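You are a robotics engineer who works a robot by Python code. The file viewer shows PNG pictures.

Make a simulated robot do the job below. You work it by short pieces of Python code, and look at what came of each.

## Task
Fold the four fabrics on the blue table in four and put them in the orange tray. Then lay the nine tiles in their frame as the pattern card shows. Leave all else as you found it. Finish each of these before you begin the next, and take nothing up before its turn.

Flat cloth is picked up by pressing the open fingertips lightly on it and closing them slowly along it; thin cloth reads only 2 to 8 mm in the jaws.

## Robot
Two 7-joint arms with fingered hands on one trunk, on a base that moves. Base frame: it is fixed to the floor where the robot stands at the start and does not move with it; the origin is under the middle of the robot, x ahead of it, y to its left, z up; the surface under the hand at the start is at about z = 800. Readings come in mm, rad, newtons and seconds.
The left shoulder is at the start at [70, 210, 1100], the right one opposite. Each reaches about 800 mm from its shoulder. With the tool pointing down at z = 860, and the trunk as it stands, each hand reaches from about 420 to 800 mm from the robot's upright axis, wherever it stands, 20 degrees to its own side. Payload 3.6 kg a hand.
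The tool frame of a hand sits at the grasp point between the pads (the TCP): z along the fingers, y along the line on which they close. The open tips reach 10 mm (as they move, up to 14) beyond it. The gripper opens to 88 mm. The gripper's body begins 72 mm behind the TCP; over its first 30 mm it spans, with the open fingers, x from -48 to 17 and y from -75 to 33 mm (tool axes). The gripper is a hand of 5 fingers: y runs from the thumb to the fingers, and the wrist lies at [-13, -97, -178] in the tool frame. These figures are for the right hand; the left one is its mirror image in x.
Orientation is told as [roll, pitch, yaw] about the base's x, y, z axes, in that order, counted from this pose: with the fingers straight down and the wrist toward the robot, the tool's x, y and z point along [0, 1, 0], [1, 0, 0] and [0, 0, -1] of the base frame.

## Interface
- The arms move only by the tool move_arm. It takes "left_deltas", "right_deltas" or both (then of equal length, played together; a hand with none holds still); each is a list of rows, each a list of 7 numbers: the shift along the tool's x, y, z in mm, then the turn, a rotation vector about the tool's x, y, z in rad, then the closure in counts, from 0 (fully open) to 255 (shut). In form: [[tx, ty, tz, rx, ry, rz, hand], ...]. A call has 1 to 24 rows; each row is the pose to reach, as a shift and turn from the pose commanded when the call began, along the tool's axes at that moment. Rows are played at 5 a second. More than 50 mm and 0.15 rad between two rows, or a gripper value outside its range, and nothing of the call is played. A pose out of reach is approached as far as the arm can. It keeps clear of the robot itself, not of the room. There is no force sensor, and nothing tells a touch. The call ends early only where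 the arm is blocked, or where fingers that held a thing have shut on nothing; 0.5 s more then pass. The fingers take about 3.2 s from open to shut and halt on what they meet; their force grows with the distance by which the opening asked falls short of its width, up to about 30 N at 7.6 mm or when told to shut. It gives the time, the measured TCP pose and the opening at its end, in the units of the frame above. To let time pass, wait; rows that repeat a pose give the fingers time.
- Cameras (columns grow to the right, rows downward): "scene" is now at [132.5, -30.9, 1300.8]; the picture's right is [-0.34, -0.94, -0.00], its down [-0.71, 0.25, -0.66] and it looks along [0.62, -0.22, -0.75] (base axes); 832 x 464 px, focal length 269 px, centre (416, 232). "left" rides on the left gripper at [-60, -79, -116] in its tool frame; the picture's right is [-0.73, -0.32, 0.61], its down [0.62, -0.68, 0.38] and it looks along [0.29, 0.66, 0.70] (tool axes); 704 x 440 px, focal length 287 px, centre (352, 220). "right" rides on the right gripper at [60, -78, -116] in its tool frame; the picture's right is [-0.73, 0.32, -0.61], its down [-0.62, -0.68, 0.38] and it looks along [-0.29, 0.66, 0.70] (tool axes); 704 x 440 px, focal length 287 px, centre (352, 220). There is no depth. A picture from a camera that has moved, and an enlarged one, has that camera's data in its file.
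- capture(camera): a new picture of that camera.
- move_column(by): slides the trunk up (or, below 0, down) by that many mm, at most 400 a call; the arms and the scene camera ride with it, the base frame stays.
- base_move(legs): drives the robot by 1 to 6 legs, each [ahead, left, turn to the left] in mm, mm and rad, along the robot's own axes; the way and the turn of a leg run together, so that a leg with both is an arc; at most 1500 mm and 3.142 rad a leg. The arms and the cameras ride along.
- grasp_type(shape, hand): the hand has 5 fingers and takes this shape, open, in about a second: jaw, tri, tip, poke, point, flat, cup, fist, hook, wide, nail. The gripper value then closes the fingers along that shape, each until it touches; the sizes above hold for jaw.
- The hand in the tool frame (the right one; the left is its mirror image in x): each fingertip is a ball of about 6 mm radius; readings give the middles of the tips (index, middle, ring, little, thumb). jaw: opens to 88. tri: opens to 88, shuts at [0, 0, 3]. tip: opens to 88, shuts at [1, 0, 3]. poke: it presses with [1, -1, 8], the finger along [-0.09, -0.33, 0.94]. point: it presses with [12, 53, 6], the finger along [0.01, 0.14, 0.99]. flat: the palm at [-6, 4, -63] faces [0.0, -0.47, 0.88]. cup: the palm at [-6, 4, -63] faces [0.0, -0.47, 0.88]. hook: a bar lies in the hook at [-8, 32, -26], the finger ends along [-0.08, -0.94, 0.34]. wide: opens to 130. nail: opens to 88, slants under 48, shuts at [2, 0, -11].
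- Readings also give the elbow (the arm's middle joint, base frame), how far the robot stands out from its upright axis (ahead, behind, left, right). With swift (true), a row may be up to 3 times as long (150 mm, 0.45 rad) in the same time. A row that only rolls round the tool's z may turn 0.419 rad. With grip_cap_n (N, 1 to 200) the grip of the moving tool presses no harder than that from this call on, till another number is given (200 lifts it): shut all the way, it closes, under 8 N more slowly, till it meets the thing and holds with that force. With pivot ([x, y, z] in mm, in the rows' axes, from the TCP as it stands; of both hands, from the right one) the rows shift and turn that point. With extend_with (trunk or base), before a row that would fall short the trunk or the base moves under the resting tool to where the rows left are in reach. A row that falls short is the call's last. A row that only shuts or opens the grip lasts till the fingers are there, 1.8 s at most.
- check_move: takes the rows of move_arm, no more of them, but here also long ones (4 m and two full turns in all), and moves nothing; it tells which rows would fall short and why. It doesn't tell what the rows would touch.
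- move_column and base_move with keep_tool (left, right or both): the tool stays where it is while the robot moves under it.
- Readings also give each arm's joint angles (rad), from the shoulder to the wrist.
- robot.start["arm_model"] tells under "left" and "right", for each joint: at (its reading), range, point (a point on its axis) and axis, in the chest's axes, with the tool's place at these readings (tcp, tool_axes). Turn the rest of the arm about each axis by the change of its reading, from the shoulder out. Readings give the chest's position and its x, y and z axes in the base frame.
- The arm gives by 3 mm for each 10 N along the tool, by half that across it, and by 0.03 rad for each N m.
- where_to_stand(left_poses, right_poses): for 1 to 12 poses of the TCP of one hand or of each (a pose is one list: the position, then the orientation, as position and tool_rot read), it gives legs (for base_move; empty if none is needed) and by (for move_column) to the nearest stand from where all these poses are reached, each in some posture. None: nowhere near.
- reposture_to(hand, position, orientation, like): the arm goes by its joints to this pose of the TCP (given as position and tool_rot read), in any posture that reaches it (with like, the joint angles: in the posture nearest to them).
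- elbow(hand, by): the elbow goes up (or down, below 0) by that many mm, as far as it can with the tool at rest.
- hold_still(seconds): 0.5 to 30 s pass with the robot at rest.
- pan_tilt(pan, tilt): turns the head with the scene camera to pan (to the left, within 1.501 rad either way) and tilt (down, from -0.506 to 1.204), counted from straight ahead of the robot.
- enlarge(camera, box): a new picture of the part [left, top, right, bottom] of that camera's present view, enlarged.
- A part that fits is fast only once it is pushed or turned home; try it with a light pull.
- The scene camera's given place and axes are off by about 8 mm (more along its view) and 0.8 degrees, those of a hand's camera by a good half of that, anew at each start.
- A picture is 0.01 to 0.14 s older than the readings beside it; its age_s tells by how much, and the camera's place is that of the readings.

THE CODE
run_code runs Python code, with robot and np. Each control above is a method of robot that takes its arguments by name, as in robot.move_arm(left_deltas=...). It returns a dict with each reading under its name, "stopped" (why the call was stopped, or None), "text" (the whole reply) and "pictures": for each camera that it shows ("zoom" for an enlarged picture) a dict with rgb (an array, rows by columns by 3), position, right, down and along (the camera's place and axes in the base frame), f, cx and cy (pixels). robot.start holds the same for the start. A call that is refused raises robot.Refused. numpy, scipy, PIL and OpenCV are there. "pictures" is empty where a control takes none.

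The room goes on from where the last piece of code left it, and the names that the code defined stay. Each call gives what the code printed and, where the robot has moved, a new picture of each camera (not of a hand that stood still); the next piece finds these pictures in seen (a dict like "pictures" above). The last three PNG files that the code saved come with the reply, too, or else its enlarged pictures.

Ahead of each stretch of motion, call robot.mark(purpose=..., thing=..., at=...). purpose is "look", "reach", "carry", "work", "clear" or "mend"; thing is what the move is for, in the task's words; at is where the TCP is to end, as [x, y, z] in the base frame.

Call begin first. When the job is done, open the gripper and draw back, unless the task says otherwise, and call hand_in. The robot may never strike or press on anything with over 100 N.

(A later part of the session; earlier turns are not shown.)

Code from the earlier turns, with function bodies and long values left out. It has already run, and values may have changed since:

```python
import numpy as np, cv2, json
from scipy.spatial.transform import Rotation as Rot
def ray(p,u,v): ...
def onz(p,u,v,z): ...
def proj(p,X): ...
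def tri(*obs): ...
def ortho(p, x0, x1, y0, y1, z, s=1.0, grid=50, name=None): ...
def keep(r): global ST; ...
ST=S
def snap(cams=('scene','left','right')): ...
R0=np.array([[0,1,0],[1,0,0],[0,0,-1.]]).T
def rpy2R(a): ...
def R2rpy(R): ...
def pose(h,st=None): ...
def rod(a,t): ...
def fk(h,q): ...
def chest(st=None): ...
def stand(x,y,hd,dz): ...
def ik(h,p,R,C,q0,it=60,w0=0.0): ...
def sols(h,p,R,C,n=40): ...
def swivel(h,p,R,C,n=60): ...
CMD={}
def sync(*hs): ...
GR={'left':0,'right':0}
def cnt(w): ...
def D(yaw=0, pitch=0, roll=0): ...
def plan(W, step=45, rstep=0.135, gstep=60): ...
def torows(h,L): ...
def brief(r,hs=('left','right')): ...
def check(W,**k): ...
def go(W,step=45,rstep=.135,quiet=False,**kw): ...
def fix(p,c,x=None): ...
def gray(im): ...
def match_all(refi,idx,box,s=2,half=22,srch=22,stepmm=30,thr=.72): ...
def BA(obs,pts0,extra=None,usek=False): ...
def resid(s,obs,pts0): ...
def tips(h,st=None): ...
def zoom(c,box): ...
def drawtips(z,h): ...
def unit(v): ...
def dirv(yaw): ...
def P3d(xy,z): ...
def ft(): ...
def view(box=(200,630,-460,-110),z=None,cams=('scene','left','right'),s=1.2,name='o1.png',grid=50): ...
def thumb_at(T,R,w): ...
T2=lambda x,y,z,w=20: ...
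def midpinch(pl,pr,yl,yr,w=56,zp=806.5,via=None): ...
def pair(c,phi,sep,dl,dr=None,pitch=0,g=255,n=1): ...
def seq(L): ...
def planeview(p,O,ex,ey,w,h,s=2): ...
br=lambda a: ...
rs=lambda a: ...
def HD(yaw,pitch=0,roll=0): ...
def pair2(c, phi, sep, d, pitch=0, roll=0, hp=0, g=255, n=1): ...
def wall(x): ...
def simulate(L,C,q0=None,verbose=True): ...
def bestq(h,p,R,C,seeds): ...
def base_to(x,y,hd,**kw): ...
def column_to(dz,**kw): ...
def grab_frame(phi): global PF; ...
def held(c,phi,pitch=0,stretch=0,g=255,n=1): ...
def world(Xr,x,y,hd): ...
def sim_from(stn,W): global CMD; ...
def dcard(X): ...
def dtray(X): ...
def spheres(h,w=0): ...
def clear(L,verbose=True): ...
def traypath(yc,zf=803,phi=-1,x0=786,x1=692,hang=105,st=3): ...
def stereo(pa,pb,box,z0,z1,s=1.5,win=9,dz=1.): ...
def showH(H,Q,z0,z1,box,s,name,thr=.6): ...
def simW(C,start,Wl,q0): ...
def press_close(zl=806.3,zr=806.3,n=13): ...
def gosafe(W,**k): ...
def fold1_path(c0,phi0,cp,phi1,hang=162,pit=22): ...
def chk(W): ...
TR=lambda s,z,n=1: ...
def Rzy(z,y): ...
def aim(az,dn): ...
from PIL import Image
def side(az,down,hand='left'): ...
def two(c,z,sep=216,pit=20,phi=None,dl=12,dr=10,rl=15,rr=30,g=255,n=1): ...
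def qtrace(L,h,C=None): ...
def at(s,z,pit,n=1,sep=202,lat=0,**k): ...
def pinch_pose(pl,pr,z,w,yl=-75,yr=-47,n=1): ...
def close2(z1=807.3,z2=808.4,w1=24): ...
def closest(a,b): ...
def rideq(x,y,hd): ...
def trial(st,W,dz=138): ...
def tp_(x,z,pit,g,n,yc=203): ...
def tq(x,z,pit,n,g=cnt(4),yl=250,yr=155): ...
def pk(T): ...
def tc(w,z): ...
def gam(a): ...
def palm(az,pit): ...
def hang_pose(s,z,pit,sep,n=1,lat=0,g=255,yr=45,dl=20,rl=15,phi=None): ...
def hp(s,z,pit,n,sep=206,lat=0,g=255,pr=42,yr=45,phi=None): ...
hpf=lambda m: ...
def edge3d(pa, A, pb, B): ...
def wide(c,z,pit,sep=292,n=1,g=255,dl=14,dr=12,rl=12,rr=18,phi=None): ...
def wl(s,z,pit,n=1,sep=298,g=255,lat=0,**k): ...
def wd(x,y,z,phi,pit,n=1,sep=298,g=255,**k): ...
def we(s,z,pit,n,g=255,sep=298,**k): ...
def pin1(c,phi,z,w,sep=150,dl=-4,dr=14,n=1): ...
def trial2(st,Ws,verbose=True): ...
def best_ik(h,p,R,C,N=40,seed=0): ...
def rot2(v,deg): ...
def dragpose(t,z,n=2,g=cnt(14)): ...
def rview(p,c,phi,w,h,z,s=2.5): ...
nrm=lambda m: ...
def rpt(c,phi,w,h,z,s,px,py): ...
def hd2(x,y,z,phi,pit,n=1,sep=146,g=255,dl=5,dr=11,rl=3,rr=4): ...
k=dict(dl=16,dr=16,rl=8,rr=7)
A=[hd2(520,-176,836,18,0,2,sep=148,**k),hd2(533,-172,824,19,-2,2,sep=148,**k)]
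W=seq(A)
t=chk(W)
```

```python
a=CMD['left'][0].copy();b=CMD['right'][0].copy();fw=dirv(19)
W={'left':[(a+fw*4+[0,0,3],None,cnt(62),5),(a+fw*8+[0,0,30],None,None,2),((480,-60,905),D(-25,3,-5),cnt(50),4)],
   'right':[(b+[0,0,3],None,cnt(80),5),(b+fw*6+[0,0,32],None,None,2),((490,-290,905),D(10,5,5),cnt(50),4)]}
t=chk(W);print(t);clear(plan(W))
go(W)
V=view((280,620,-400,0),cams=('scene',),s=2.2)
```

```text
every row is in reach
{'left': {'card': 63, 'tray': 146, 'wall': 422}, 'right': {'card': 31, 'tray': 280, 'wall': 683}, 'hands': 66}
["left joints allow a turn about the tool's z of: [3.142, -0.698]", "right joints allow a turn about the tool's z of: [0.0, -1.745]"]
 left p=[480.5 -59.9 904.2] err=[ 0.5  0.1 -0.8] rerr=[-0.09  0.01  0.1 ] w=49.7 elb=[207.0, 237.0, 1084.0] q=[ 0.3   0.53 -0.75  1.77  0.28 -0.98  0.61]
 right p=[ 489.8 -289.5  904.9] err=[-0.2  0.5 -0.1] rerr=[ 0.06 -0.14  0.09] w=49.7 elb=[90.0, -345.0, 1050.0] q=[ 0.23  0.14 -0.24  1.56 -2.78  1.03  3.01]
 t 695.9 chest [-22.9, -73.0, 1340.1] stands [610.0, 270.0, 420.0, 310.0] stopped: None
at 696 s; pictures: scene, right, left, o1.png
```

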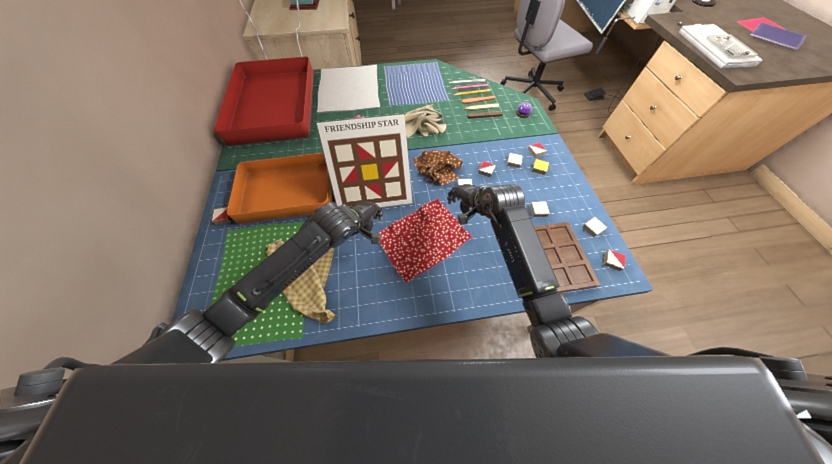

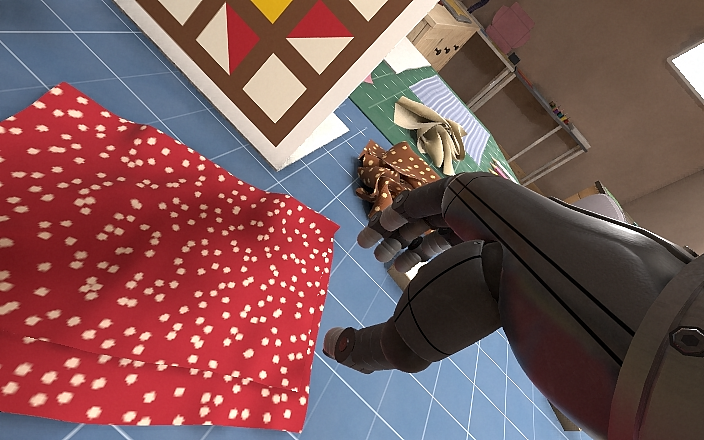

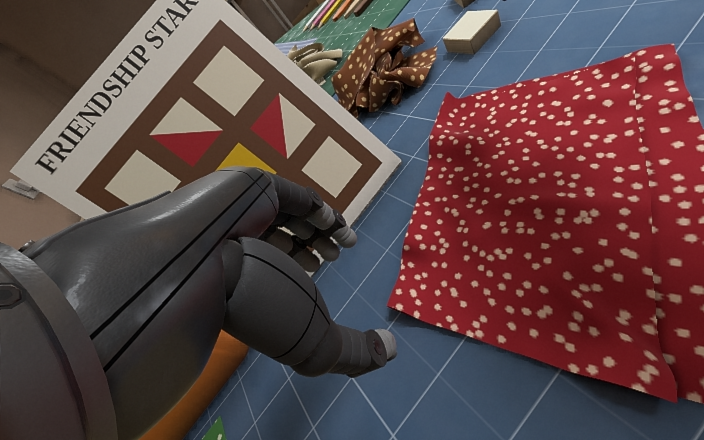

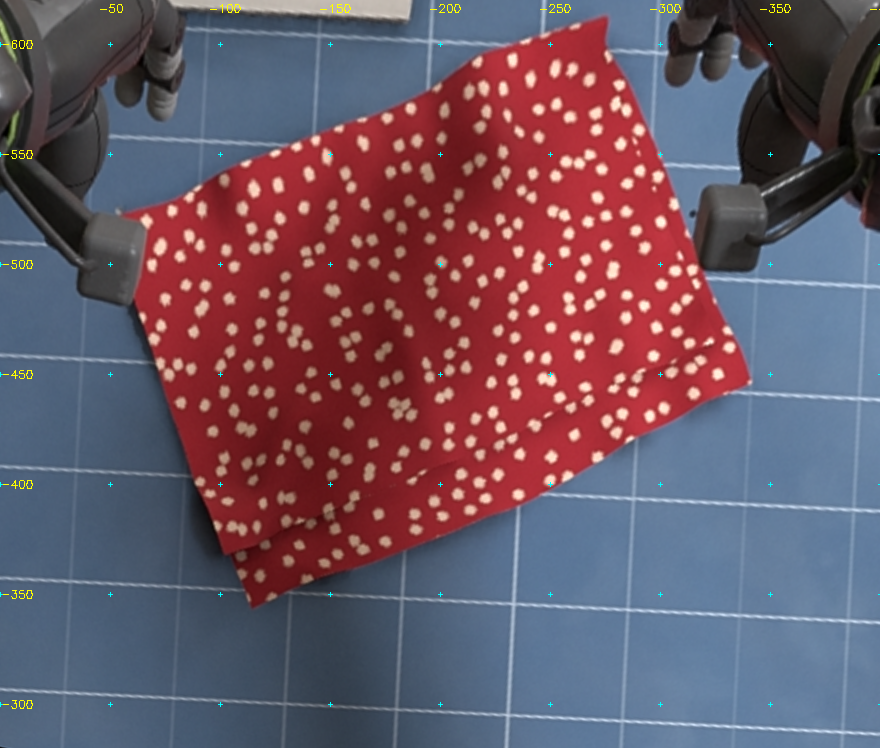

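```python
c2=np.array([490.,-191,0]);ph2=-69.5;u=dirv(ph2+90)*54
def pin2(z,w,n=1): return pinch_pose(c2+u,c2-u,z,w,yl=ph2-10,yr=ph2+18,n=n)
T=pin2(807.5,50);clear({h:[T[h][:3]] for h in T})
print(robot.check_move(**{h+'_deltas':torows(h,[pin2(860,50)[h][:3],T[h][:3]]) for h in T})['text'])
for st in[(-30.7,-75.5,-10.7,240),(-30.7,-75.5,-10.7,280),(10,-80,-10.7,270),(20,-90,-10.7,290)]:
    C=stand(st[0],st[1],np.radians(st[2]),st[3]);print(st)
    for h,q0 in(('left',[0.6,0.33,-1.2,0.98,1.13,-0.47,-0.46]),('right',[-0.208,-0.028,-0.538,1.721,-0.759,-1.2,1.443]),('right',[0.9,0.1,-2.2,1.3,0.45,-1.2,2.5])):
        q,e,pts=ik(h,T[h][0],T[h][1],C,q0);print('  ',h,round(e),q.round(2))
```

```text
{'left': {'card': 28, 'tray': 159, 'wall': 500}, 'right': {'card': 148, 'tray': 268, 'wall': 583}, 'hands': 6}
left hand would fall short: row 2 (row 2: the arm is stretched; short by 26.0 mm and 0.0 rad; the last pose is in reach with the trunk moved by -150.0 mm; with extend_with the robot looks for a place from which the rows are in reach)
right hand would fall short: row 1, 2 (row 1: joint 5, 7 at its end (1 is at the shoulder); short by 99.0 mm and 1.012 rad; another posture of the arm reaches the last pose; with extend_with the robot looks for a place from which the rows are in reach)
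left fingertips at the last pose, as now bent (base frame): [[542.0, -204.0, 804.0], [555.0, -201.0, 803.0], [569.0, -198.0, 806.0], [583.0, -198.0, 815.0], [535.0, -141.0, 805.0]]
right fingertips at the last pose, as now bent (base frame): [[462.0, -231.0, 805.0], [451.0, -239.0, 804.0], [441.0, -249.0, 806.0], [429.0, -255.0, 814.0], [419.0, -185.0, 805.0]]
(-30.7, -75.5, -10.7, 240)
   left 28 [ 0.91 -0.15 -1.05  0.06  1.73 -0.8  -1.49]
   right 0 [ 0.16 -0.18 -0.48  1.22 -0.71 -1.21  1.41]
   right 0 [ 1.05  0.09 -2.1   1.22  0.57 -1.28  2.44]
(-30.7, -75.5, -10.7, 280)
   left 70 [ 0.83 -0.15 -1.02  0.06  1.74 -0.76 -1.56]
   right 0 [ 0.21 -0.19 -0.48  1.01 -0.74 -1.09  1.53]
   right 0 [ 0.95  0.02 -2.12  1.01  0.55 -1.17  2.42]
(10, -80, -10.7, 270)
   left 3 [ 0.81 -0.09 -1.07  0.19  1.71 -0.72 -1.45]
   right 0 [ 0.06 -0.15 -0.51  1.24 -0.76 -1.16  1.48]
   right 0 [ 0.97  0.1  -2.14  1.24  0.5  -1.3   2.53]
(20, -90, -10.7, 290)
   left 10 [ 0.79 -0.13 -1.01  0.08  1.75 -0.72 -1.59]
   right 0 [ 0.05 -0.17 -0.52  1.16 -0.8  -1.12  1.56]
   right 0 [ 0.91  0.05 -2.15  1.16  0.48 -1.28  2.54]
at 696 s; pictures: scene
```

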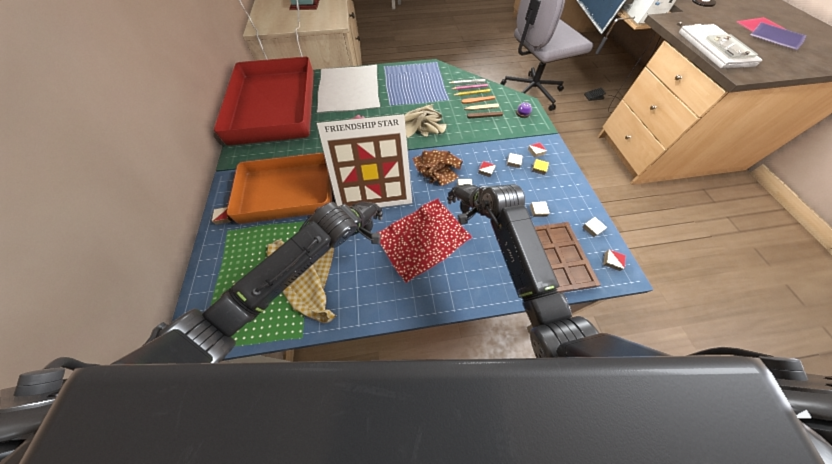

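```python
C=chest();q0=np.array(ST['right_joint angles'])
def jpath(h,q0,q1,C,n=16):
    out=[]
    for t in np.linspace(0,1,n):
        tt,Rt,pts,axs=fk(h,q0+(q1-q0)*t);out.append((C[1]@tt+C[0],C[1]@Rt,GR[h]))
    return out
for p,R in[((420,-300,920),D(-25,5,4)),((400,-330,930),D(-20,10,4)),((400,-260,910),D(-40,3,4))]:
    q1,e,pts=ik('right',p,R,C,[0.1,0.1,-0.4,1.6,-0.5,-1.0,1.4]);J=jpath('right',q0,q1,C)
    print(p,round(e),q1.round(2));print(np.array([j[0] for j in J])[::2].round().T)
    clear({'left':[(CMD['left'][0],CMD['left'][1],GR['left'])]*len(J),'right':J})
import scipy.spatial.transform as sst
def torpy(R): return Rot.from_matrix(R@R0.T).as_euler('xyz')
print(torpy(pose('right')[1]),ST['right_tool_rot'])
```

```text
(420, -300, 920) 0 [ 0.09  0.33 -0.53  1.9  -0.18 -1.26  0.9 ]
[[ 489.  520.  538.  546.  548.  539.  513.  458.]
 [-288. -239. -221. -237. -275. -314. -331. -316.]
 [ 906.  964. 1032. 1085. 1103. 1078. 1018.  949.]]
{'left': {'card': 130, 'tray': 162, 'wall': 422}, 'right': {'card': 138, 'tray': 329, 'wall': 685}, 'hands': 108}
(400, -330, 930) 0 [-0.    0.48 -0.5   2.01 -0.13 -1.13  0.89]
[[ 489.  513.  525.  529.  527.  517.  490.  438.]
 [-288. -247. -231. -247. -284. -323. -346. -342.]
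 [ 906.  960. 1023. 1075. 1097. 1079. 1026.  960.]]
{'left': {'card': 130, 'tray': 162, 'wall': 422}, 'right': {'card': 144, 'tray': 336, 'wall': 695}, 'hands': 134}
(400, -260, 910) 0 [-0.02  0.03 -0.47  1.87 -0.52 -1.38  0.99]
[[ 489.  521.  540.  548.  545.  530.  496.  438.]
 [-288. -230. -206. -220. -258. -295. -307. -283.]
 [ 906.  961. 1027. 1079. 1094. 1066. 1005.  937.]]
{'left': {'card': 130, 'tray': 162, 'wall': 422}, 'right': {'card': 133, 'tray': 321, 'wall': 635}, 'hands': 58}
[ 0.09 -0.09  0.17] [0.085, -0.086, 0.173]
at 696 s; pictures: none, as the robot has not moved
```

```python
def repost(h,p,R,like):
    r=keep(robot.reposture_to(hand=h,position=[float(x) for x in p],orientation=[float(x) for x in torpy(R)],like=[float(x) for x in like]));sync(h)
    print(h,pose(h)[0].round(),r[h+'_joint angles'],r['stopped']);return r
robot.mark(purpose='reach',thing='red fabric: mid-line for the second fold',at=T['right'][0].tolist())
repost('right',(410,-280,912),D(-32,4,4),[0.05,0.2,-0.5,1.88,-0.35,-1.3,0.95])
base_to(15,-92,-11)
print({h:CMD[h][0].round() for h in CMD})
W=seq([pin2(845,46,4),pin2(808,46,2)]);print(chk(W));simulate(plan(W),chest());clear(plan(W))
```

```text
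right [ 410. -280.  913.] [0.024, 0.161, -0.48, 1.888, -0.356, -1.325, 0.911] None
base [17.0, -88.4, -0.193] stands [550.0, 270.0, 430.0, 310.0] None
{'left': array([524., -78., 905.]), 'right': array([ 452., -298.,  913.])}
every row is in reach
left err 0.0 margin 0.50 wall 210 q [ 0.73  0.16 -1.09  0.74  1.43 -0.75 -1.01] elbow end [ 343.   88. 1120.]
right err 0.0 margin 0.05 wall 573 q [ 0.04 -0.14 -0.55  1.37 -0.73 -1.26  1.43] elbow end [  93. -257. 1040.]
{'left': {'card': 28, 'tray': 159, 'wall': 442}, 'right': {'card': 149, 'tray': 268, 'wall': 583}, 'hands': 6}
at 701 s; pictures: scene, right, left
```

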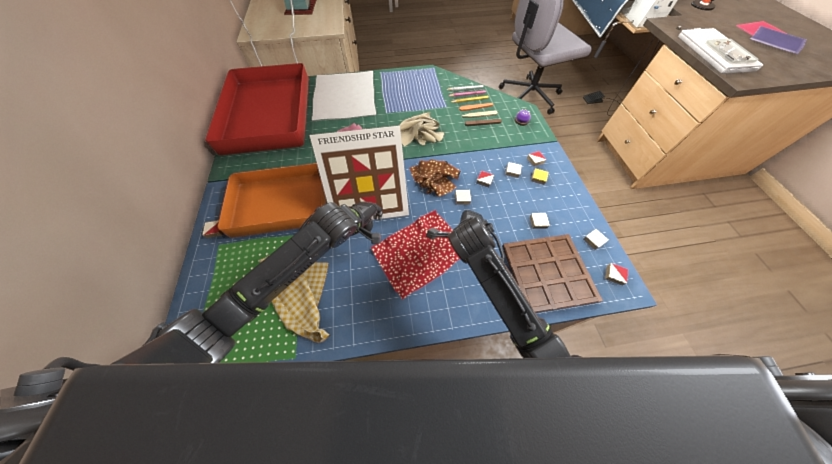

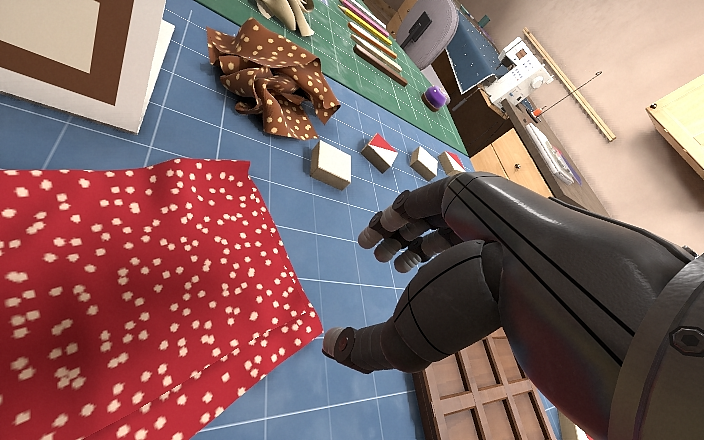

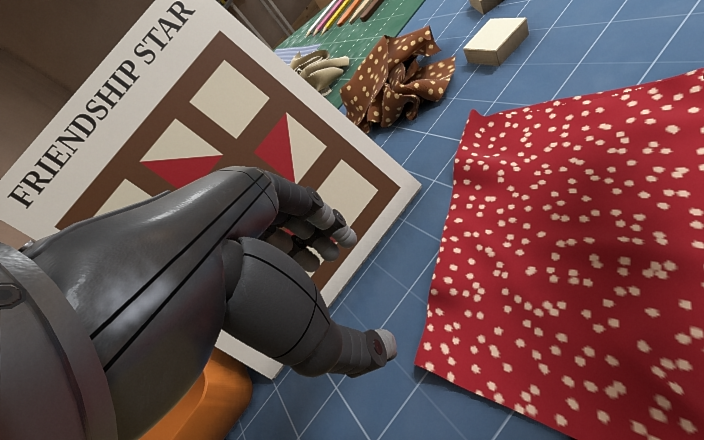

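```python
go(seq([pin2(845,44,5)]),quiet=True)
go(seq([pin2(816,44,2),pin2(808.2,44,2)]));ft()
Pa=snap(('left','right'))
gosafe(seq([pin2(808.4,20,6)]));ft()
Zl=zoom('left',[280,0,704,380]);Zr=zoom('right',[20,0,460,380])
Image.fromarray(np.hstack([gam(Zl['rgb']),gam(Zr['rgb'])])).save('b.png')
```

```text
["left joints allow a turn about the tool's z of: [0.524, -1.396]", "right joints allow a turn about the tool's z of: [0.0, -4.712]"]
["left joints allow a turn about the tool's z of: [0.175, -1.396]", "right joints allow a turn about the tool's z of: [0.175, -1.92]"]
 left p=[ 541.8 -173.4  810.7] err=[ 1.22 -1.31  2.5 ] rerr=[-0.11  0.1  -0.08] w=44.2 elb=[341.0, 88.0, 1119.0] q=[ 0.72  0.17 -1.06  0.76  1.4  -0.76 -1.  ]
 right p=[ 441.1 -211.3  810.6] err=[ 1.68 -1.39  2.4 ] rerr=[-0.2   0.18 -0.24] w=44.6 elb=[111.0, -295.0, 1039.0] q=[ 0.13 -0.02 -0.74  1.38 -0.58 -1.36  1.55]
 t 705.0 chest [18.9, -88.9, 1340.2] stands [590.0, 270.0, 310.0, 280.0] stopped: None
left [[-5.8, 28.4, 3.7], [8.8, 26.9, 2.9], [23.4, 27.9, -0.2], [36.1, 30.4, -10.5], [0.2, -28.8, 2.4]] z [807.6 807.4 809.5 818.9 808.1]
right [[4.9, 27.4, 3.1], [-9.0, 27.4, 3.1], [-23.6, 29.0, -0.3], [-35.2, 27.4, -8.0], [-0.3, -28.3, 1.7]] z [808.1 807.1 809.4 816.3 808.6]
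["left joints allow a turn about the tool's z of: [0.175, -1.396]", "right joints allow a turn about the tool's z of: [0.175, -1.92]"]
 left p=[ 542.  -174.   811.1] err=[ 1.42 -1.91  2.7 ] rerr=[ 0.01 -0.01 -0.09] w=19.8 elb=[342.0, 88.0, 1119.0] q=[ 0.72  0.17 -1.06  0.77  1.39 -0.77 -0.99]
 right p=[ 441.6 -211.1  810.6] err=[ 2.18 -1.19  2.2 ] rerr=[-0.09  0.18 -0.11] w=20.5 elb=[111.0, -295.0, 1039.0] q=[ 0.13 -0.02 -0.74  1.38 -0.58 -1.36  1.55]
 t 708.9 chest [19.5, -89.0, 1340.0] stands [590.0, 270.0, 310.0, 280.0] stopped: None
left [[-5.3, 18.1, 4.4], [9.2, 16.2, 3.1], [23.2, 16.9, -0.6], [35.9, 18.7, -10.6], [0.1, -16.1, 2.8]] z [807.2 807.4 810.2 819.3 808.2]
right [[5.2, 18.6, 2.8], [-9.2, 14.5, 2.7], [-23.2, 16.2, -0.5], [-36.1, 18.5, -9.7], [0.7, -14.8, 1.8]] z [808.3 807.3 809.5 817.8 808.8]
at 709 s; pictures: scene, right, left, b.png
```

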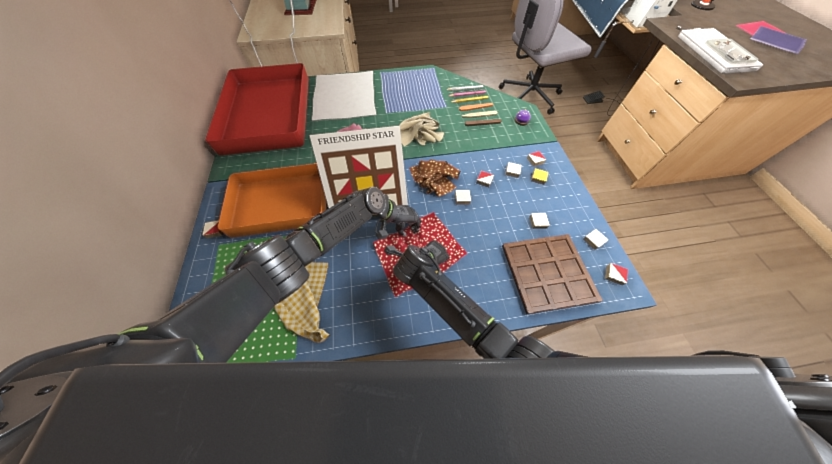

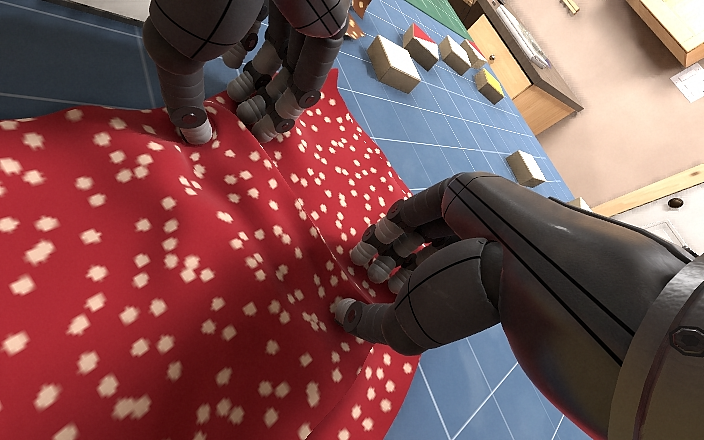

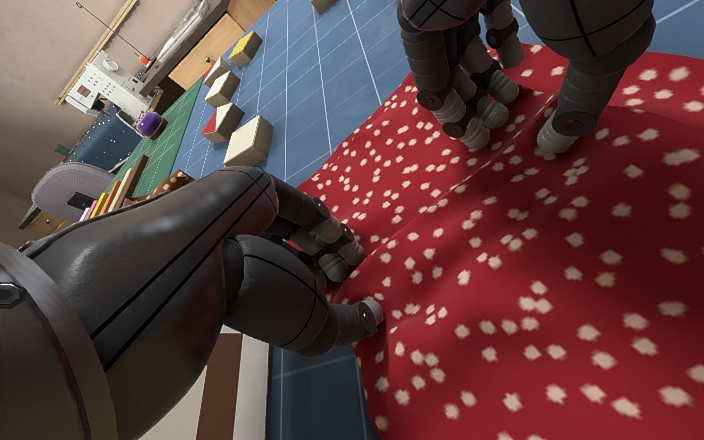

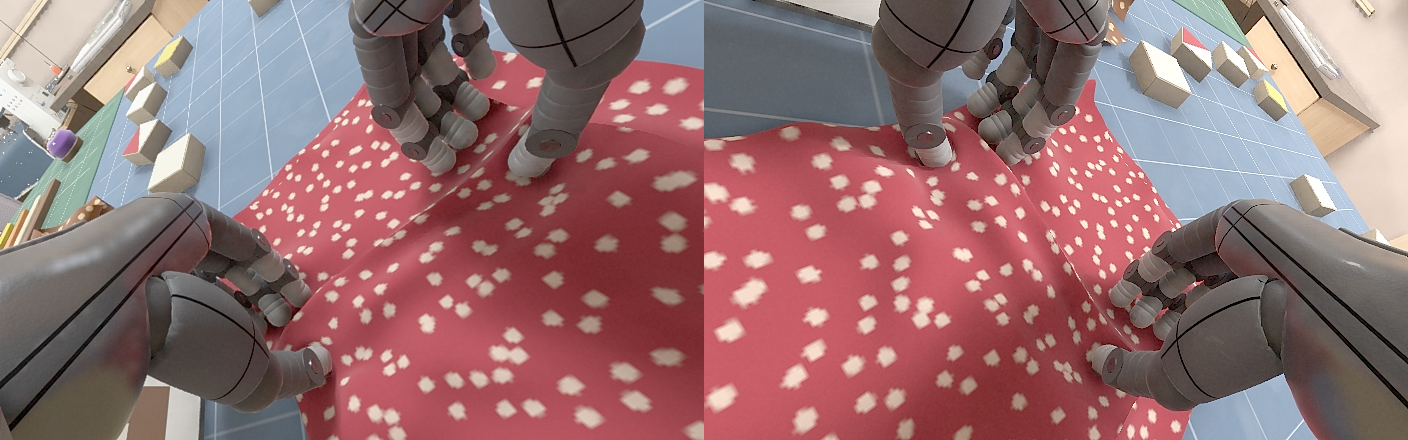

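```python
robot.mark(purpose='work',thing='red fabric: second fold',at=[440,-210,850])
gosafe(seq([{h:(P3d(CMD[h][0],808.8),None,255,4) for h in CMD},{h:(None,None,255,1) for h in CMD}]));ft()
Zl=zoom('left',[280,0,704,380]);Zr=zoom('right',[20,0,460,380])
Image.fromarray(np.hstack([gam(Zl['rgb']),gam(Zr['rgb'])])).save('b.png')
```

```text
["left joints allow a turn about the tool's z of: [0.175, -1.396]", "right joints allow a turn about the tool's z of: [0.175, -1.92]"]
 left p=[ 542.1 -173.3  810.4] err=[ 1.52 -1.21  1.6 ] rerr=[-0.11 -0.01 -0.08] w=4.8 elb=[342.0, 88.0, 1119.0] q=[ 0.72  0.17 -1.06  0.76  1.4  -0.76 -1.  ]
 right p=[ 440.8 -211.3  809.7] err=[ 1.38 -1.39  0.9 ] rerr=[-0.26  0.18 -0.12] w=5.9 elb=[110.0, -295.0, 1039.0] q=[ 0.13 -0.02 -0.74  1.38 -0.58 -1.36  1.56]
 t 711.0 chest [19.5, -88.6, 1340.0] stands [590.0, 270.0, 310.0, 270.0] stopped: None
left [[-6.3, 10.3, 3.2], [9.9, 6.6, 1.7], [23.2, 4.2, -0.2], [36.2, 5.7, -9.5], [-2.0, 0.4, -0.4]] z [807.7 808.1 809.  817.4 810.9]
right [[5.4, 11.0, 2.5], [-8.7, 6.1, 1.8], [-23.1, 4.8, 0.4], [-36.2, 5.9, -9.6], [2.7, -0.3, -0.8]] z [807.7 807.3 807.7 816.7 810.7]
at 711 s; pictures: scene, right, left, b.png
```

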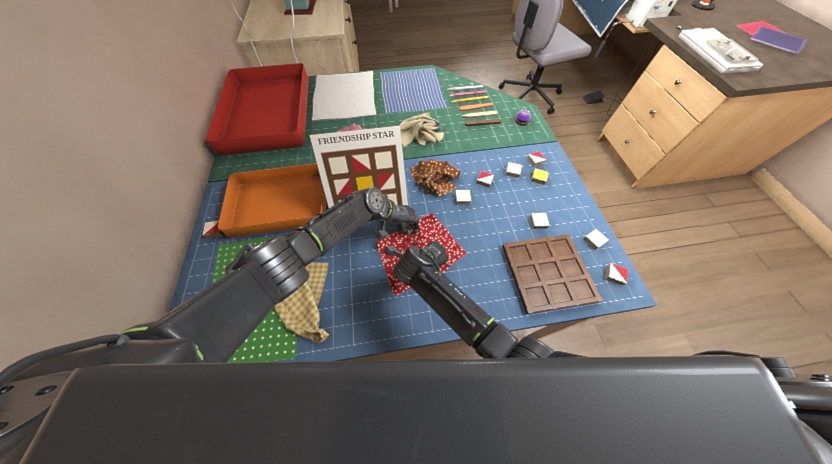

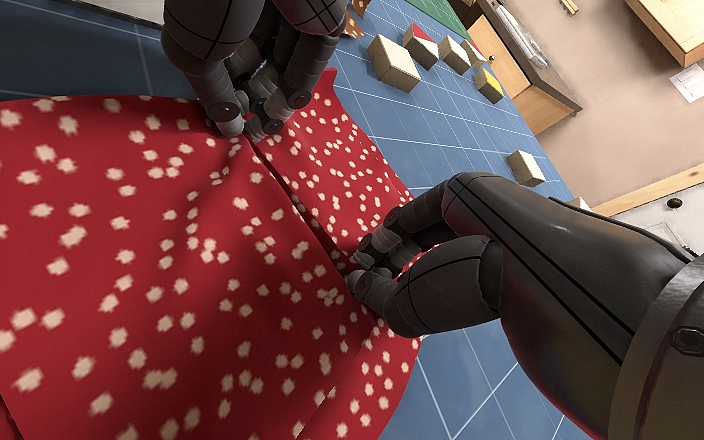

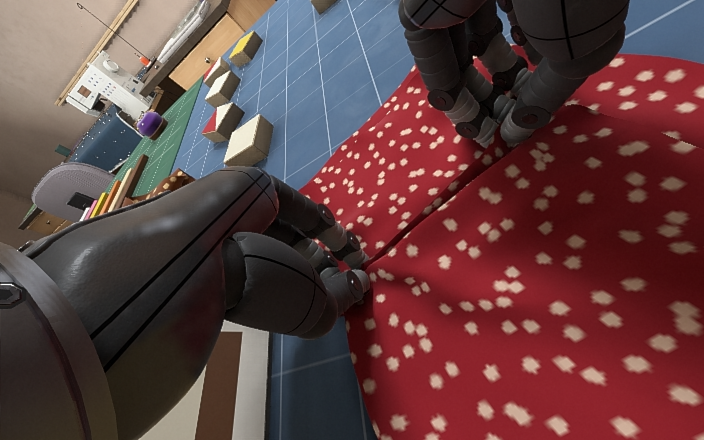

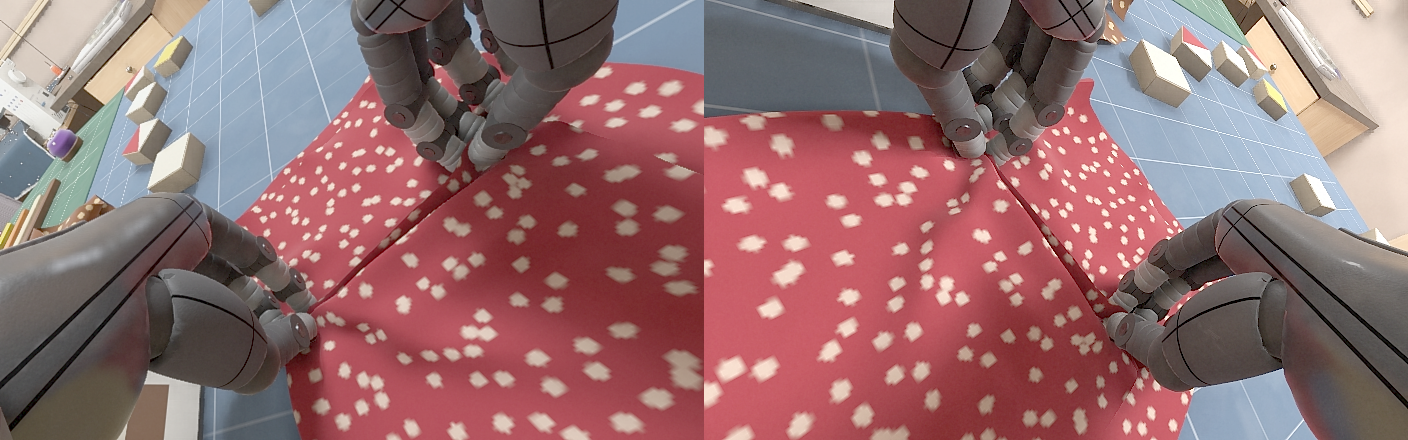

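```python
for h in CMD: CMD[h]=(P3d(pose(h)[0],809),CMD[h][1])
c=grab_frame(ph2);print(c)
gosafe(seq([held(c+[-3,0,18],ph2,0,n=3),held(c+[-8,0,48],ph2+3,1,n=3)]));ft()
Zl=zoom('left',[280,0,704,440]);Zr=zoom('right',[0,0,460,440])
Image.fromarray(np.hstack([gam(Zl['rgb']),gam(Zr['rgb'])])).save('b.png')
Zs3=zoom('scene',[350,190,490,310]);Image.fromarray(gam(Zs3['rgb'])).save('a.png')
```

```text
[ 491.45 -192.3   809.  ]
["left joints allow a turn about the tool's z of: [0.698, -1.047]", "right joints allow a turn about the tool's z of: [0.0, -4.887]"]
 left p=[ 532.6 -170.5  855.5] err=[-0.44  0.18 -1.5 ] rerr=[-0.01 -0.31  0.28] w=2.6 elb=[341.0, 137.0, 1120.0] q=[ 0.7   0.33 -1.09  1.13  1.25 -0.79 -0.67]
 right p=[ 434.3 -214.1  855.6] err=[ 0.44 -0.18 -1.4 ] rerr=[ 0.03 -0.03  0.21] w=0.0 elb=[83.0, -279.0, 1035.0] q=[ 0.02 -0.06 -0.63  1.6  -0.67 -1.41  1.33]
 t 714.4 chest [21.5, -88.8, 1339.6] stands [580.0, 270.0, 360.0, 270.0] stopped: None
left [[-6.2, 10.7, 4.7], [6.7, 7.3, 2.6], [22.8, 2.5, -0.1], [35.8, 3.1, -10.1], [-2.1, 0.3, -1.3]] z [851.5 852.6 854.  863.1 857. ]
right [[5.5, 10.8, 3.8], [-10.3, 3.5, 2.5], [-22.9, 1.0, 0.5], [-35.4, 2.5, -9.3], [0.4, 2.2, -1.1]] z [852.4 852.5 853.7 862.7 856.8]
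at 714 s; pictures: scene, right, left, b.png, a.png
```

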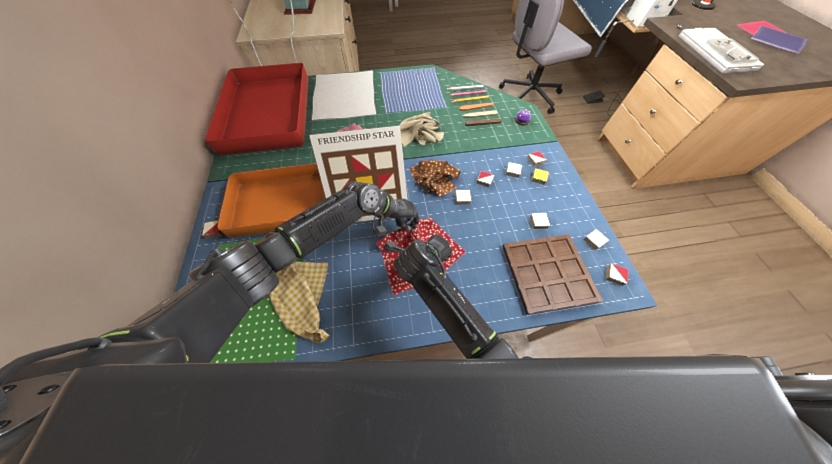

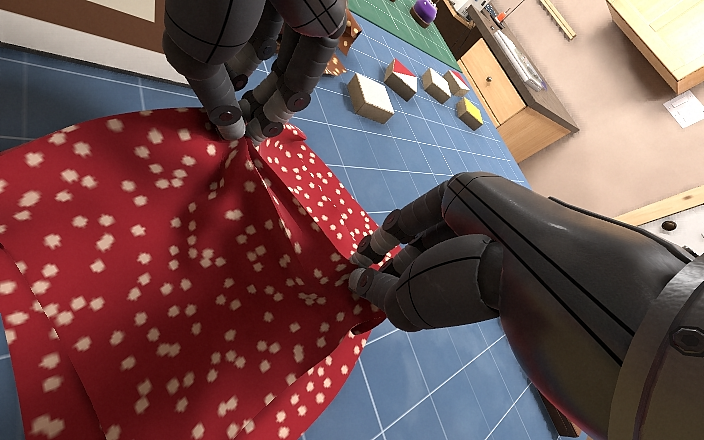

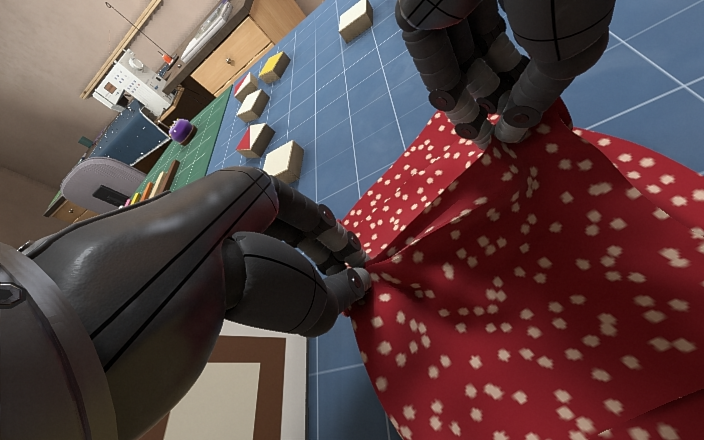

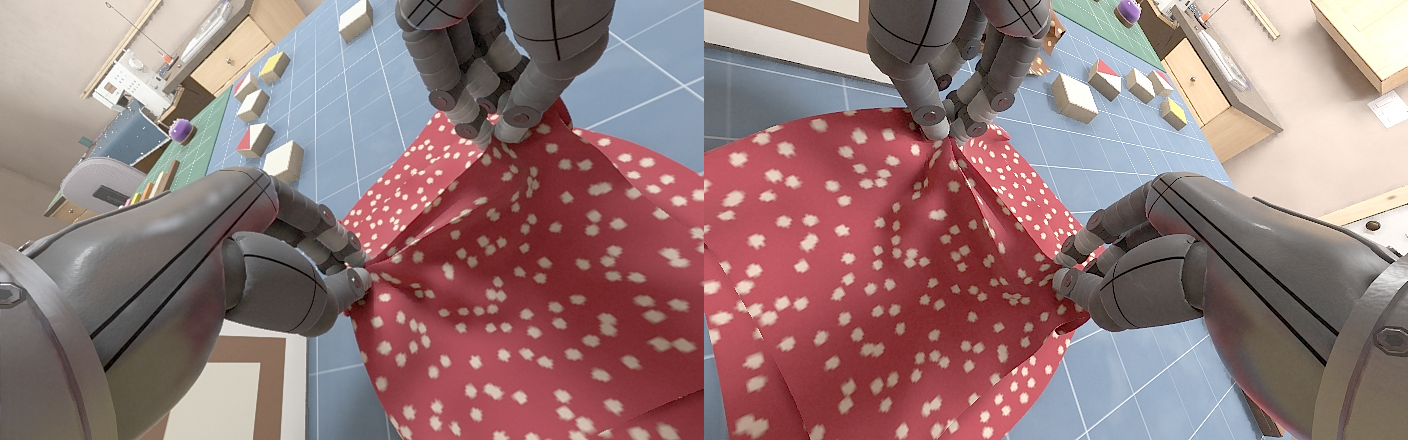

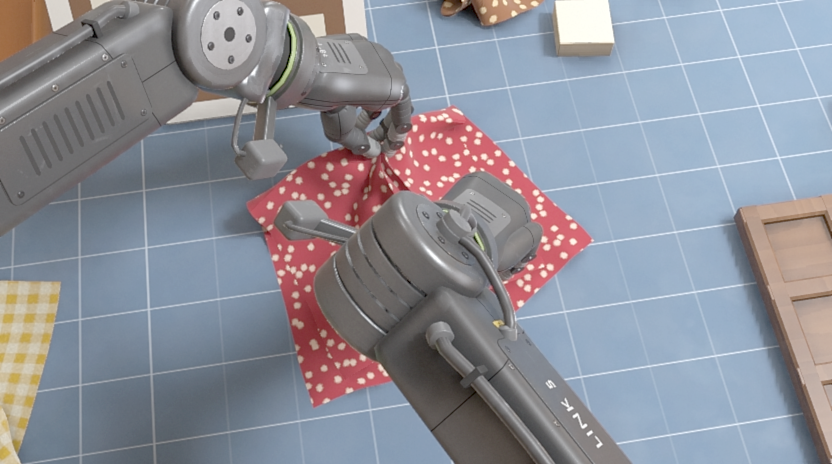

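```python
print([onz(Zs3,u,v,802).round() for u,v in[(313,405),(592,243),(247,206),(455,107)]])
Zl=zoom('left',[420,70,704,260]);Zr=zoom('right',[220,250,440,440])
Image.fromarray(np.hstack([gam(Zl['rgb']),gam(Zr['rgb'])])).save('b.png')
V=view((320,620,-360,-40),cams=('scene','left','right'),s=1.4)
```

```text
[array([362., -93., 802.]), array([ 443., -324.,  802.]), array([530., -69., 802.]), array([ 586., -250.,  802.])]
at 714 s; pictures: b.png, o1.png
```

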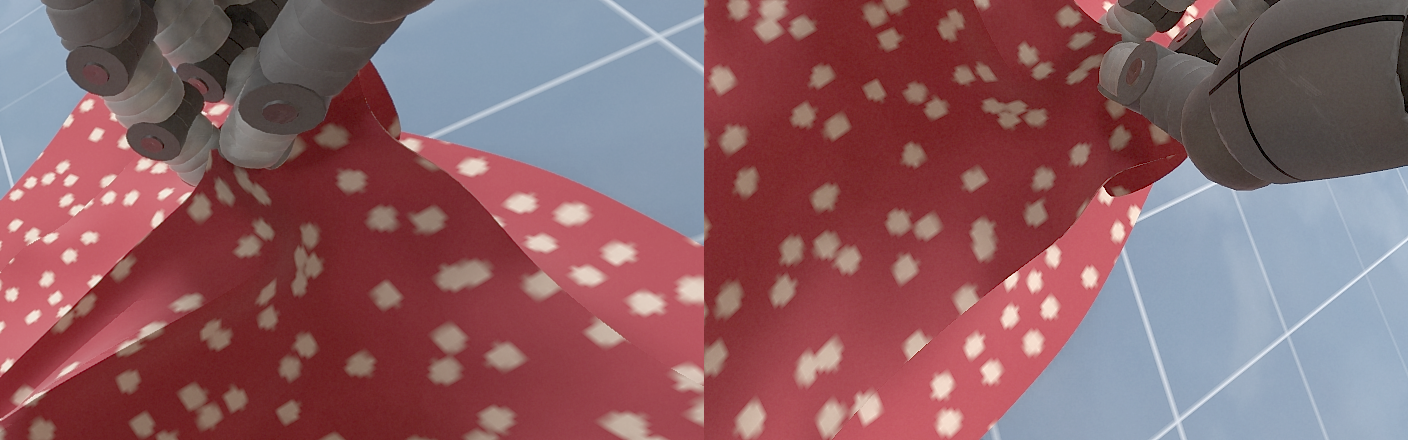

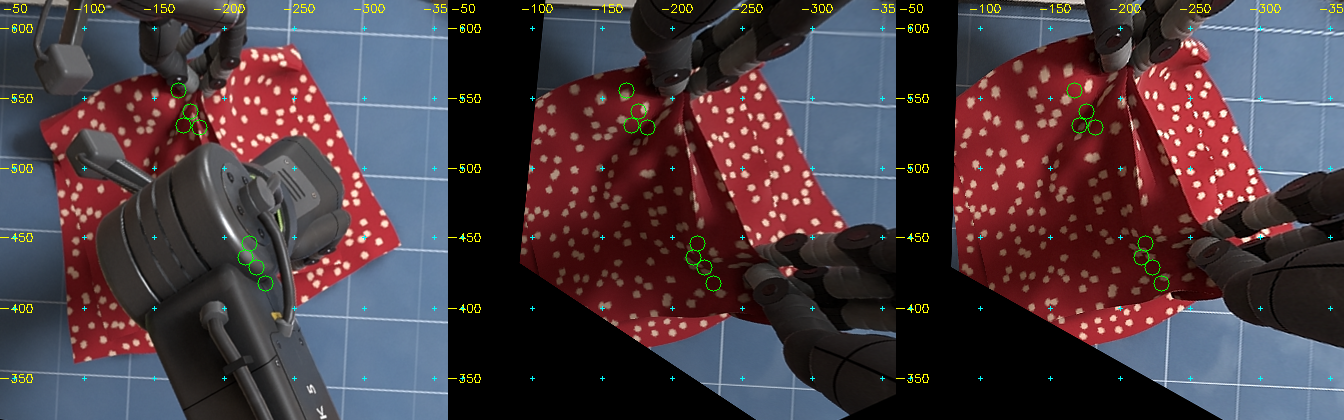

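```python
a=CMD['left'][0].copy();b=CMD['right'][0].copy();uu=dirv(ph2+90)
robot.mark(purpose='mend',thing='red fabric: take both layers',at=(b-uu*10).tolist())
W={'left':[(a,None,255,1),(a+[0,0,24]-uu*4,None,255,4)],'right':[(b+[0,0,-6],None,cnt(50),1),(b+[0,0,2]-uu*14,None,cnt(56),4)]}
print(chk(W));clear(plan(W))
gosafe(W);ft()
Zl=zoom('left',[380,40,704,330]);Zr=zoom('right',[140,180,480,440])
Image.fromarray(np.hstack([gam(Zl['rgb']),gam(Zr['rgb'])])).save('b.png')
Zs3=zoom('scene',[350,190,490,310]);Image.fromarray(gam(Zs3['rgb'])).save('a.png')
```

```text
every row is in reach
{'left': {'card': 61, 'tray': 193, 'wall': 496}, 'right': {'card': 161, 'tray': 290, 'wall': 586}, 'hands': 7}
["left joints allow a turn about the tool's z of: [0.873, -1.571]", "right joints allow a turn about the tool's z of: [0.0, -4.887]"]
 left p=[ 529.5 -171.9  879.4] err=[ 0.21  0.18 -1.6 ] rerr=[-0.01 -0.19  0.28] w=2.3 elb=[345.0, 148.0, 1125.0] q=[ 0.72  0.36 -1.1   1.24  1.21 -0.83 -0.57]
 right p=[ 421.3 -219.   857.4] err=[ 0.55 -0.17 -1.6 ] rerr=[-0.07  0.03  0.09] w=51.6 elb=[68.0, -280.0, 1034.0] q=[-0.03 -0.05 -0.62  1.66 -0.68 -1.41  1.31]
 t 715.9 chest [21.4, -88.7, 1339.7] stands [580.0, 270.0, 380.0, 270.0] stopped: None
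left [[-5.0, 10.6, 3.2], [6.7, 7.3, 2.6], [22.8, 1.0, -0.4], [35.8, 3.1, -10.1], [-2.4, -0.1, -0.9]] z [876.8 876.5 878.2 887.  880.5]
right [[4.4, 33.1, 2.8], [-9.3, 33.3, 3.2], [-22.9, 32.4, -0.8], [-35.2, 34.7, -9.5], [0.7, -33.0, 3.5]] z [855.7 854.4 857.5 865.4 853.2]
at 716 s; pictures: scene, right, left, b.png, a.png
```

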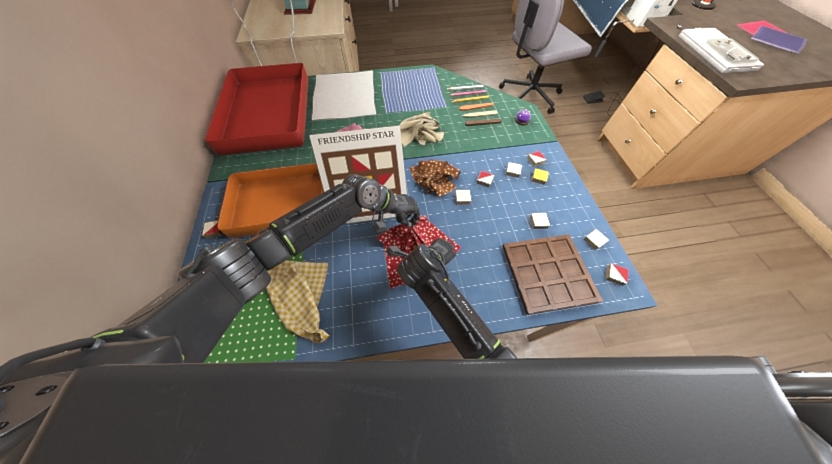

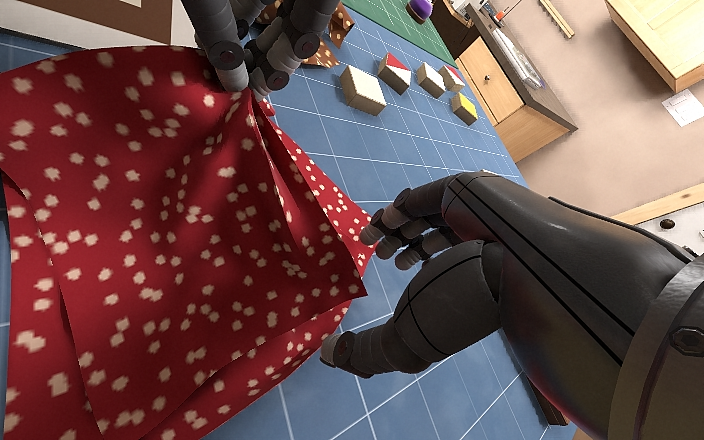

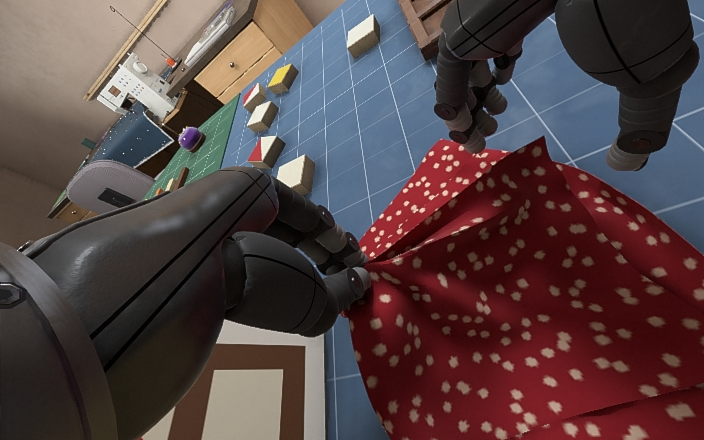

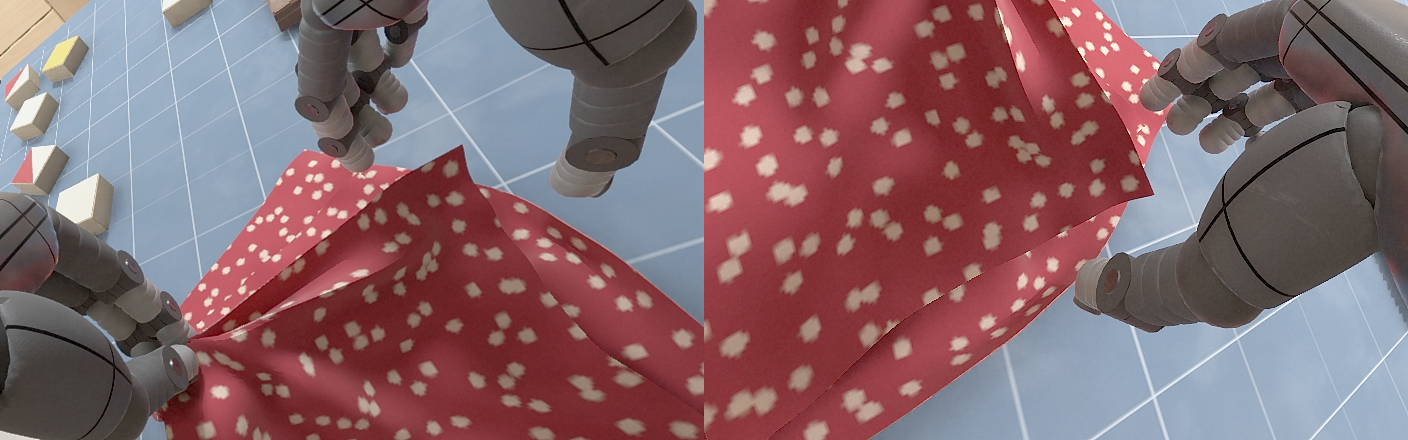

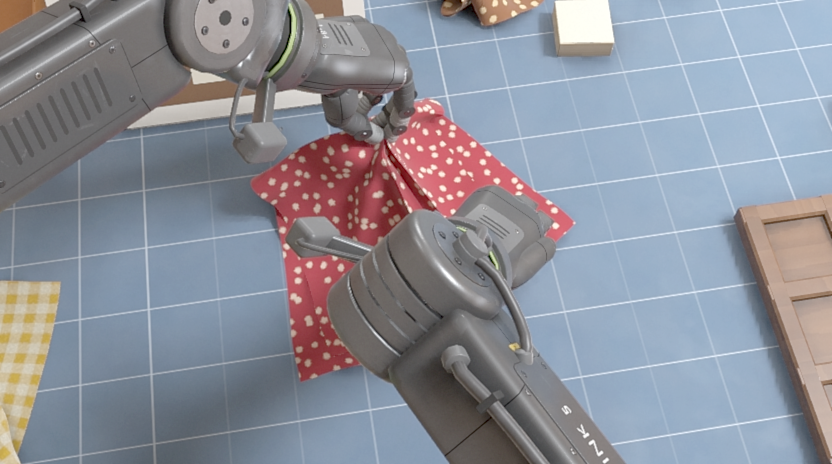

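```python
print([onz(Zs3,u,v,802).round() for u,v in[(301,380),(576,224)]])
E1=edge3d(Zl,[(410,168),(480,185),(520,197),(560,220),(600,245),(650,282),(700,320)],Zr,[(468,105),(450,160),(420,205),(395,255),(365,290),(330,320),(250,375),(170,440)])
print(tri((Zl,462,145),(Zr,450,196)))
E2=edge3d(Zl,[(475,185),(510,240),(555,300),(610,355)],Zr,[(450,196),(400,207),(330,247),(200,320),(130,385)])
```

```text
[array([382., -88., 802.]), array([ 461., -317.,  802.])]
(410, 168) [ 425. -256.  816.] [0.1, 0.1] [442. 172.]
(480, 185) [ 411. -224.  827.] [0.0, 0.0] [411. 224.]
(520, 197) [ 403. -213.  824.] [0.0, 0.0] [392. 259.]
(560, 220) [ 397. -201.  819.] [0.0, 0.0] [361. 293.]
(600, 245) [ 394. -185.  822.] [0.0, 0.0] [327. 322.]
(650, 282) [ 392. -167.  825.] [0.0, 0.0] [278. 356.]
(700, 320) [ 390. -153.  825.] [0.1, 0.1] [228. 393.]
(array([ 414.62, -224.78,  851.92]), [0.6, 0.6])
(475, 185) [ 417. -213.  844.] [0.0, 0.0] [409. 205.]
(510, 240) [ 415. -196.  828.] [0.0, 0.0] [344. 239.]
(555, 300) [ 412. -176.  812.] [0.0, 0.0] [272. 280.]
(610, 355) [ 409. -154.  812.] [0.0, 0.0] [200. 320.]
at 716 s; pictures: none, as the robot has not moved
```

```python
a=CMD['left'][0].copy();PR=np.array([434.,-200,0]);RR=D(-52,0,3)
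W={'left':[(a,None,255,3),(a+[0,0,-4],None,255,2),(a+[0,0,-12],None,255,6)],
   'right':[(P3d(PR+[-6,-6,0],856),None,cnt(86),3),(P3d(PR,838),RR,cnt(84),2),(P3d(PR,808),RR,cnt(52),6)]}
t=chk(W);print(t);c=clear(plan(W))
```

```text
every row is in reach
{'left': {'card': 70, 'tray': 204, 'wall': 497}, 'right': {'card': 149, 'tray': 262, 'wall': 572}, 'hands': 9}
at 716 s; pictures: scene
```

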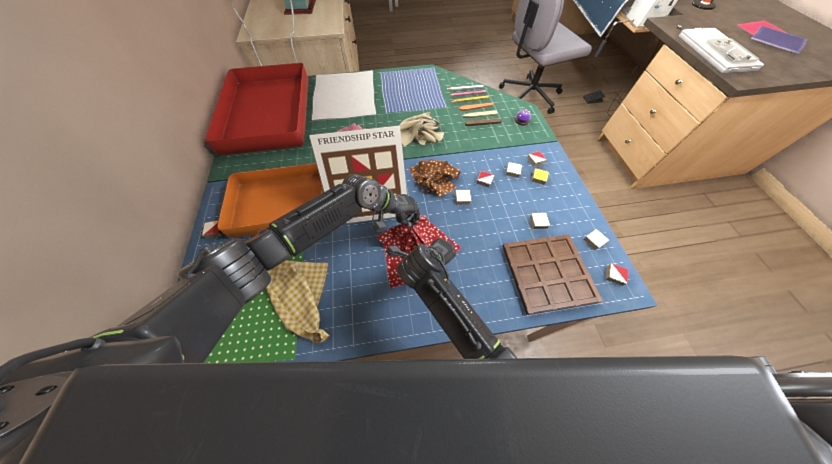

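```python
robot.mark(purpose='mend',thing='red fabric: take both layers',at=P3d(PR,808).tolist())
gosafe(W);ft()
Zl=zoom('left',[380,40,704,330]);Zr=zoom('right',[140,150,480,440])
Image.fromarray(np.hstack([gam(Zl['rgb']),gam(Zr['rgb'])])).save('b.png')
Zs3=zoom('scene',[350,190,490,310]);Image.fromarray(gam(Zs3['rgb'])).save('a.png')
```

```text
["left joints allow a turn about the tool's z of: [0.873, -1.571]", "right joints allow a turn about the tool's z of: [0.0, -1.92]"]
 left p=[ 529.4 -171.9  867.9] err=[ 0.11  0.18 -1.1 ] rerr=[-0.01 -0.19  0.28] w=2.3 elb=[343.0, 143.0, 1122.0] q=[ 0.71  0.35 -1.1   1.19  1.22 -0.81 -0.61]
 right p=[ 435.  -200.1  808.6] err=[ 1.  -0.1  0.6] rerr=[ 0.   -0.02 -0.09] w=28.3 elb=[114.0, -293.0, 1040.0] q=[ 0.14 -0.02 -0.79  1.37 -0.57 -1.41  1.59]
 t 719.0 chest [20.7, -88.5, 1339.6] stands [580.0, 270.0, 370.0, 270.0] stopped: None
left [[-5.0, 10.6, 3.2], [6.7, 7.3, 2.6], [22.8, 1.0, -0.4], [35.8, 3.1, -10.1], [-2.4, -0.1, -0.9]] z [865.3 865.  866.7 875.5 869. ]
right [[4.1, 12.6, -0.2], [-10.1, 21.1, 1.3], [-22.5, 25.4, 0.0], [-35.4, 27.5, -9.3], [2.3, -1.7, -2.9]] z [809.  806.8 807.4 816.  811.6]
at 719 s; pictures: scene, right, left, b.png, a.png
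```

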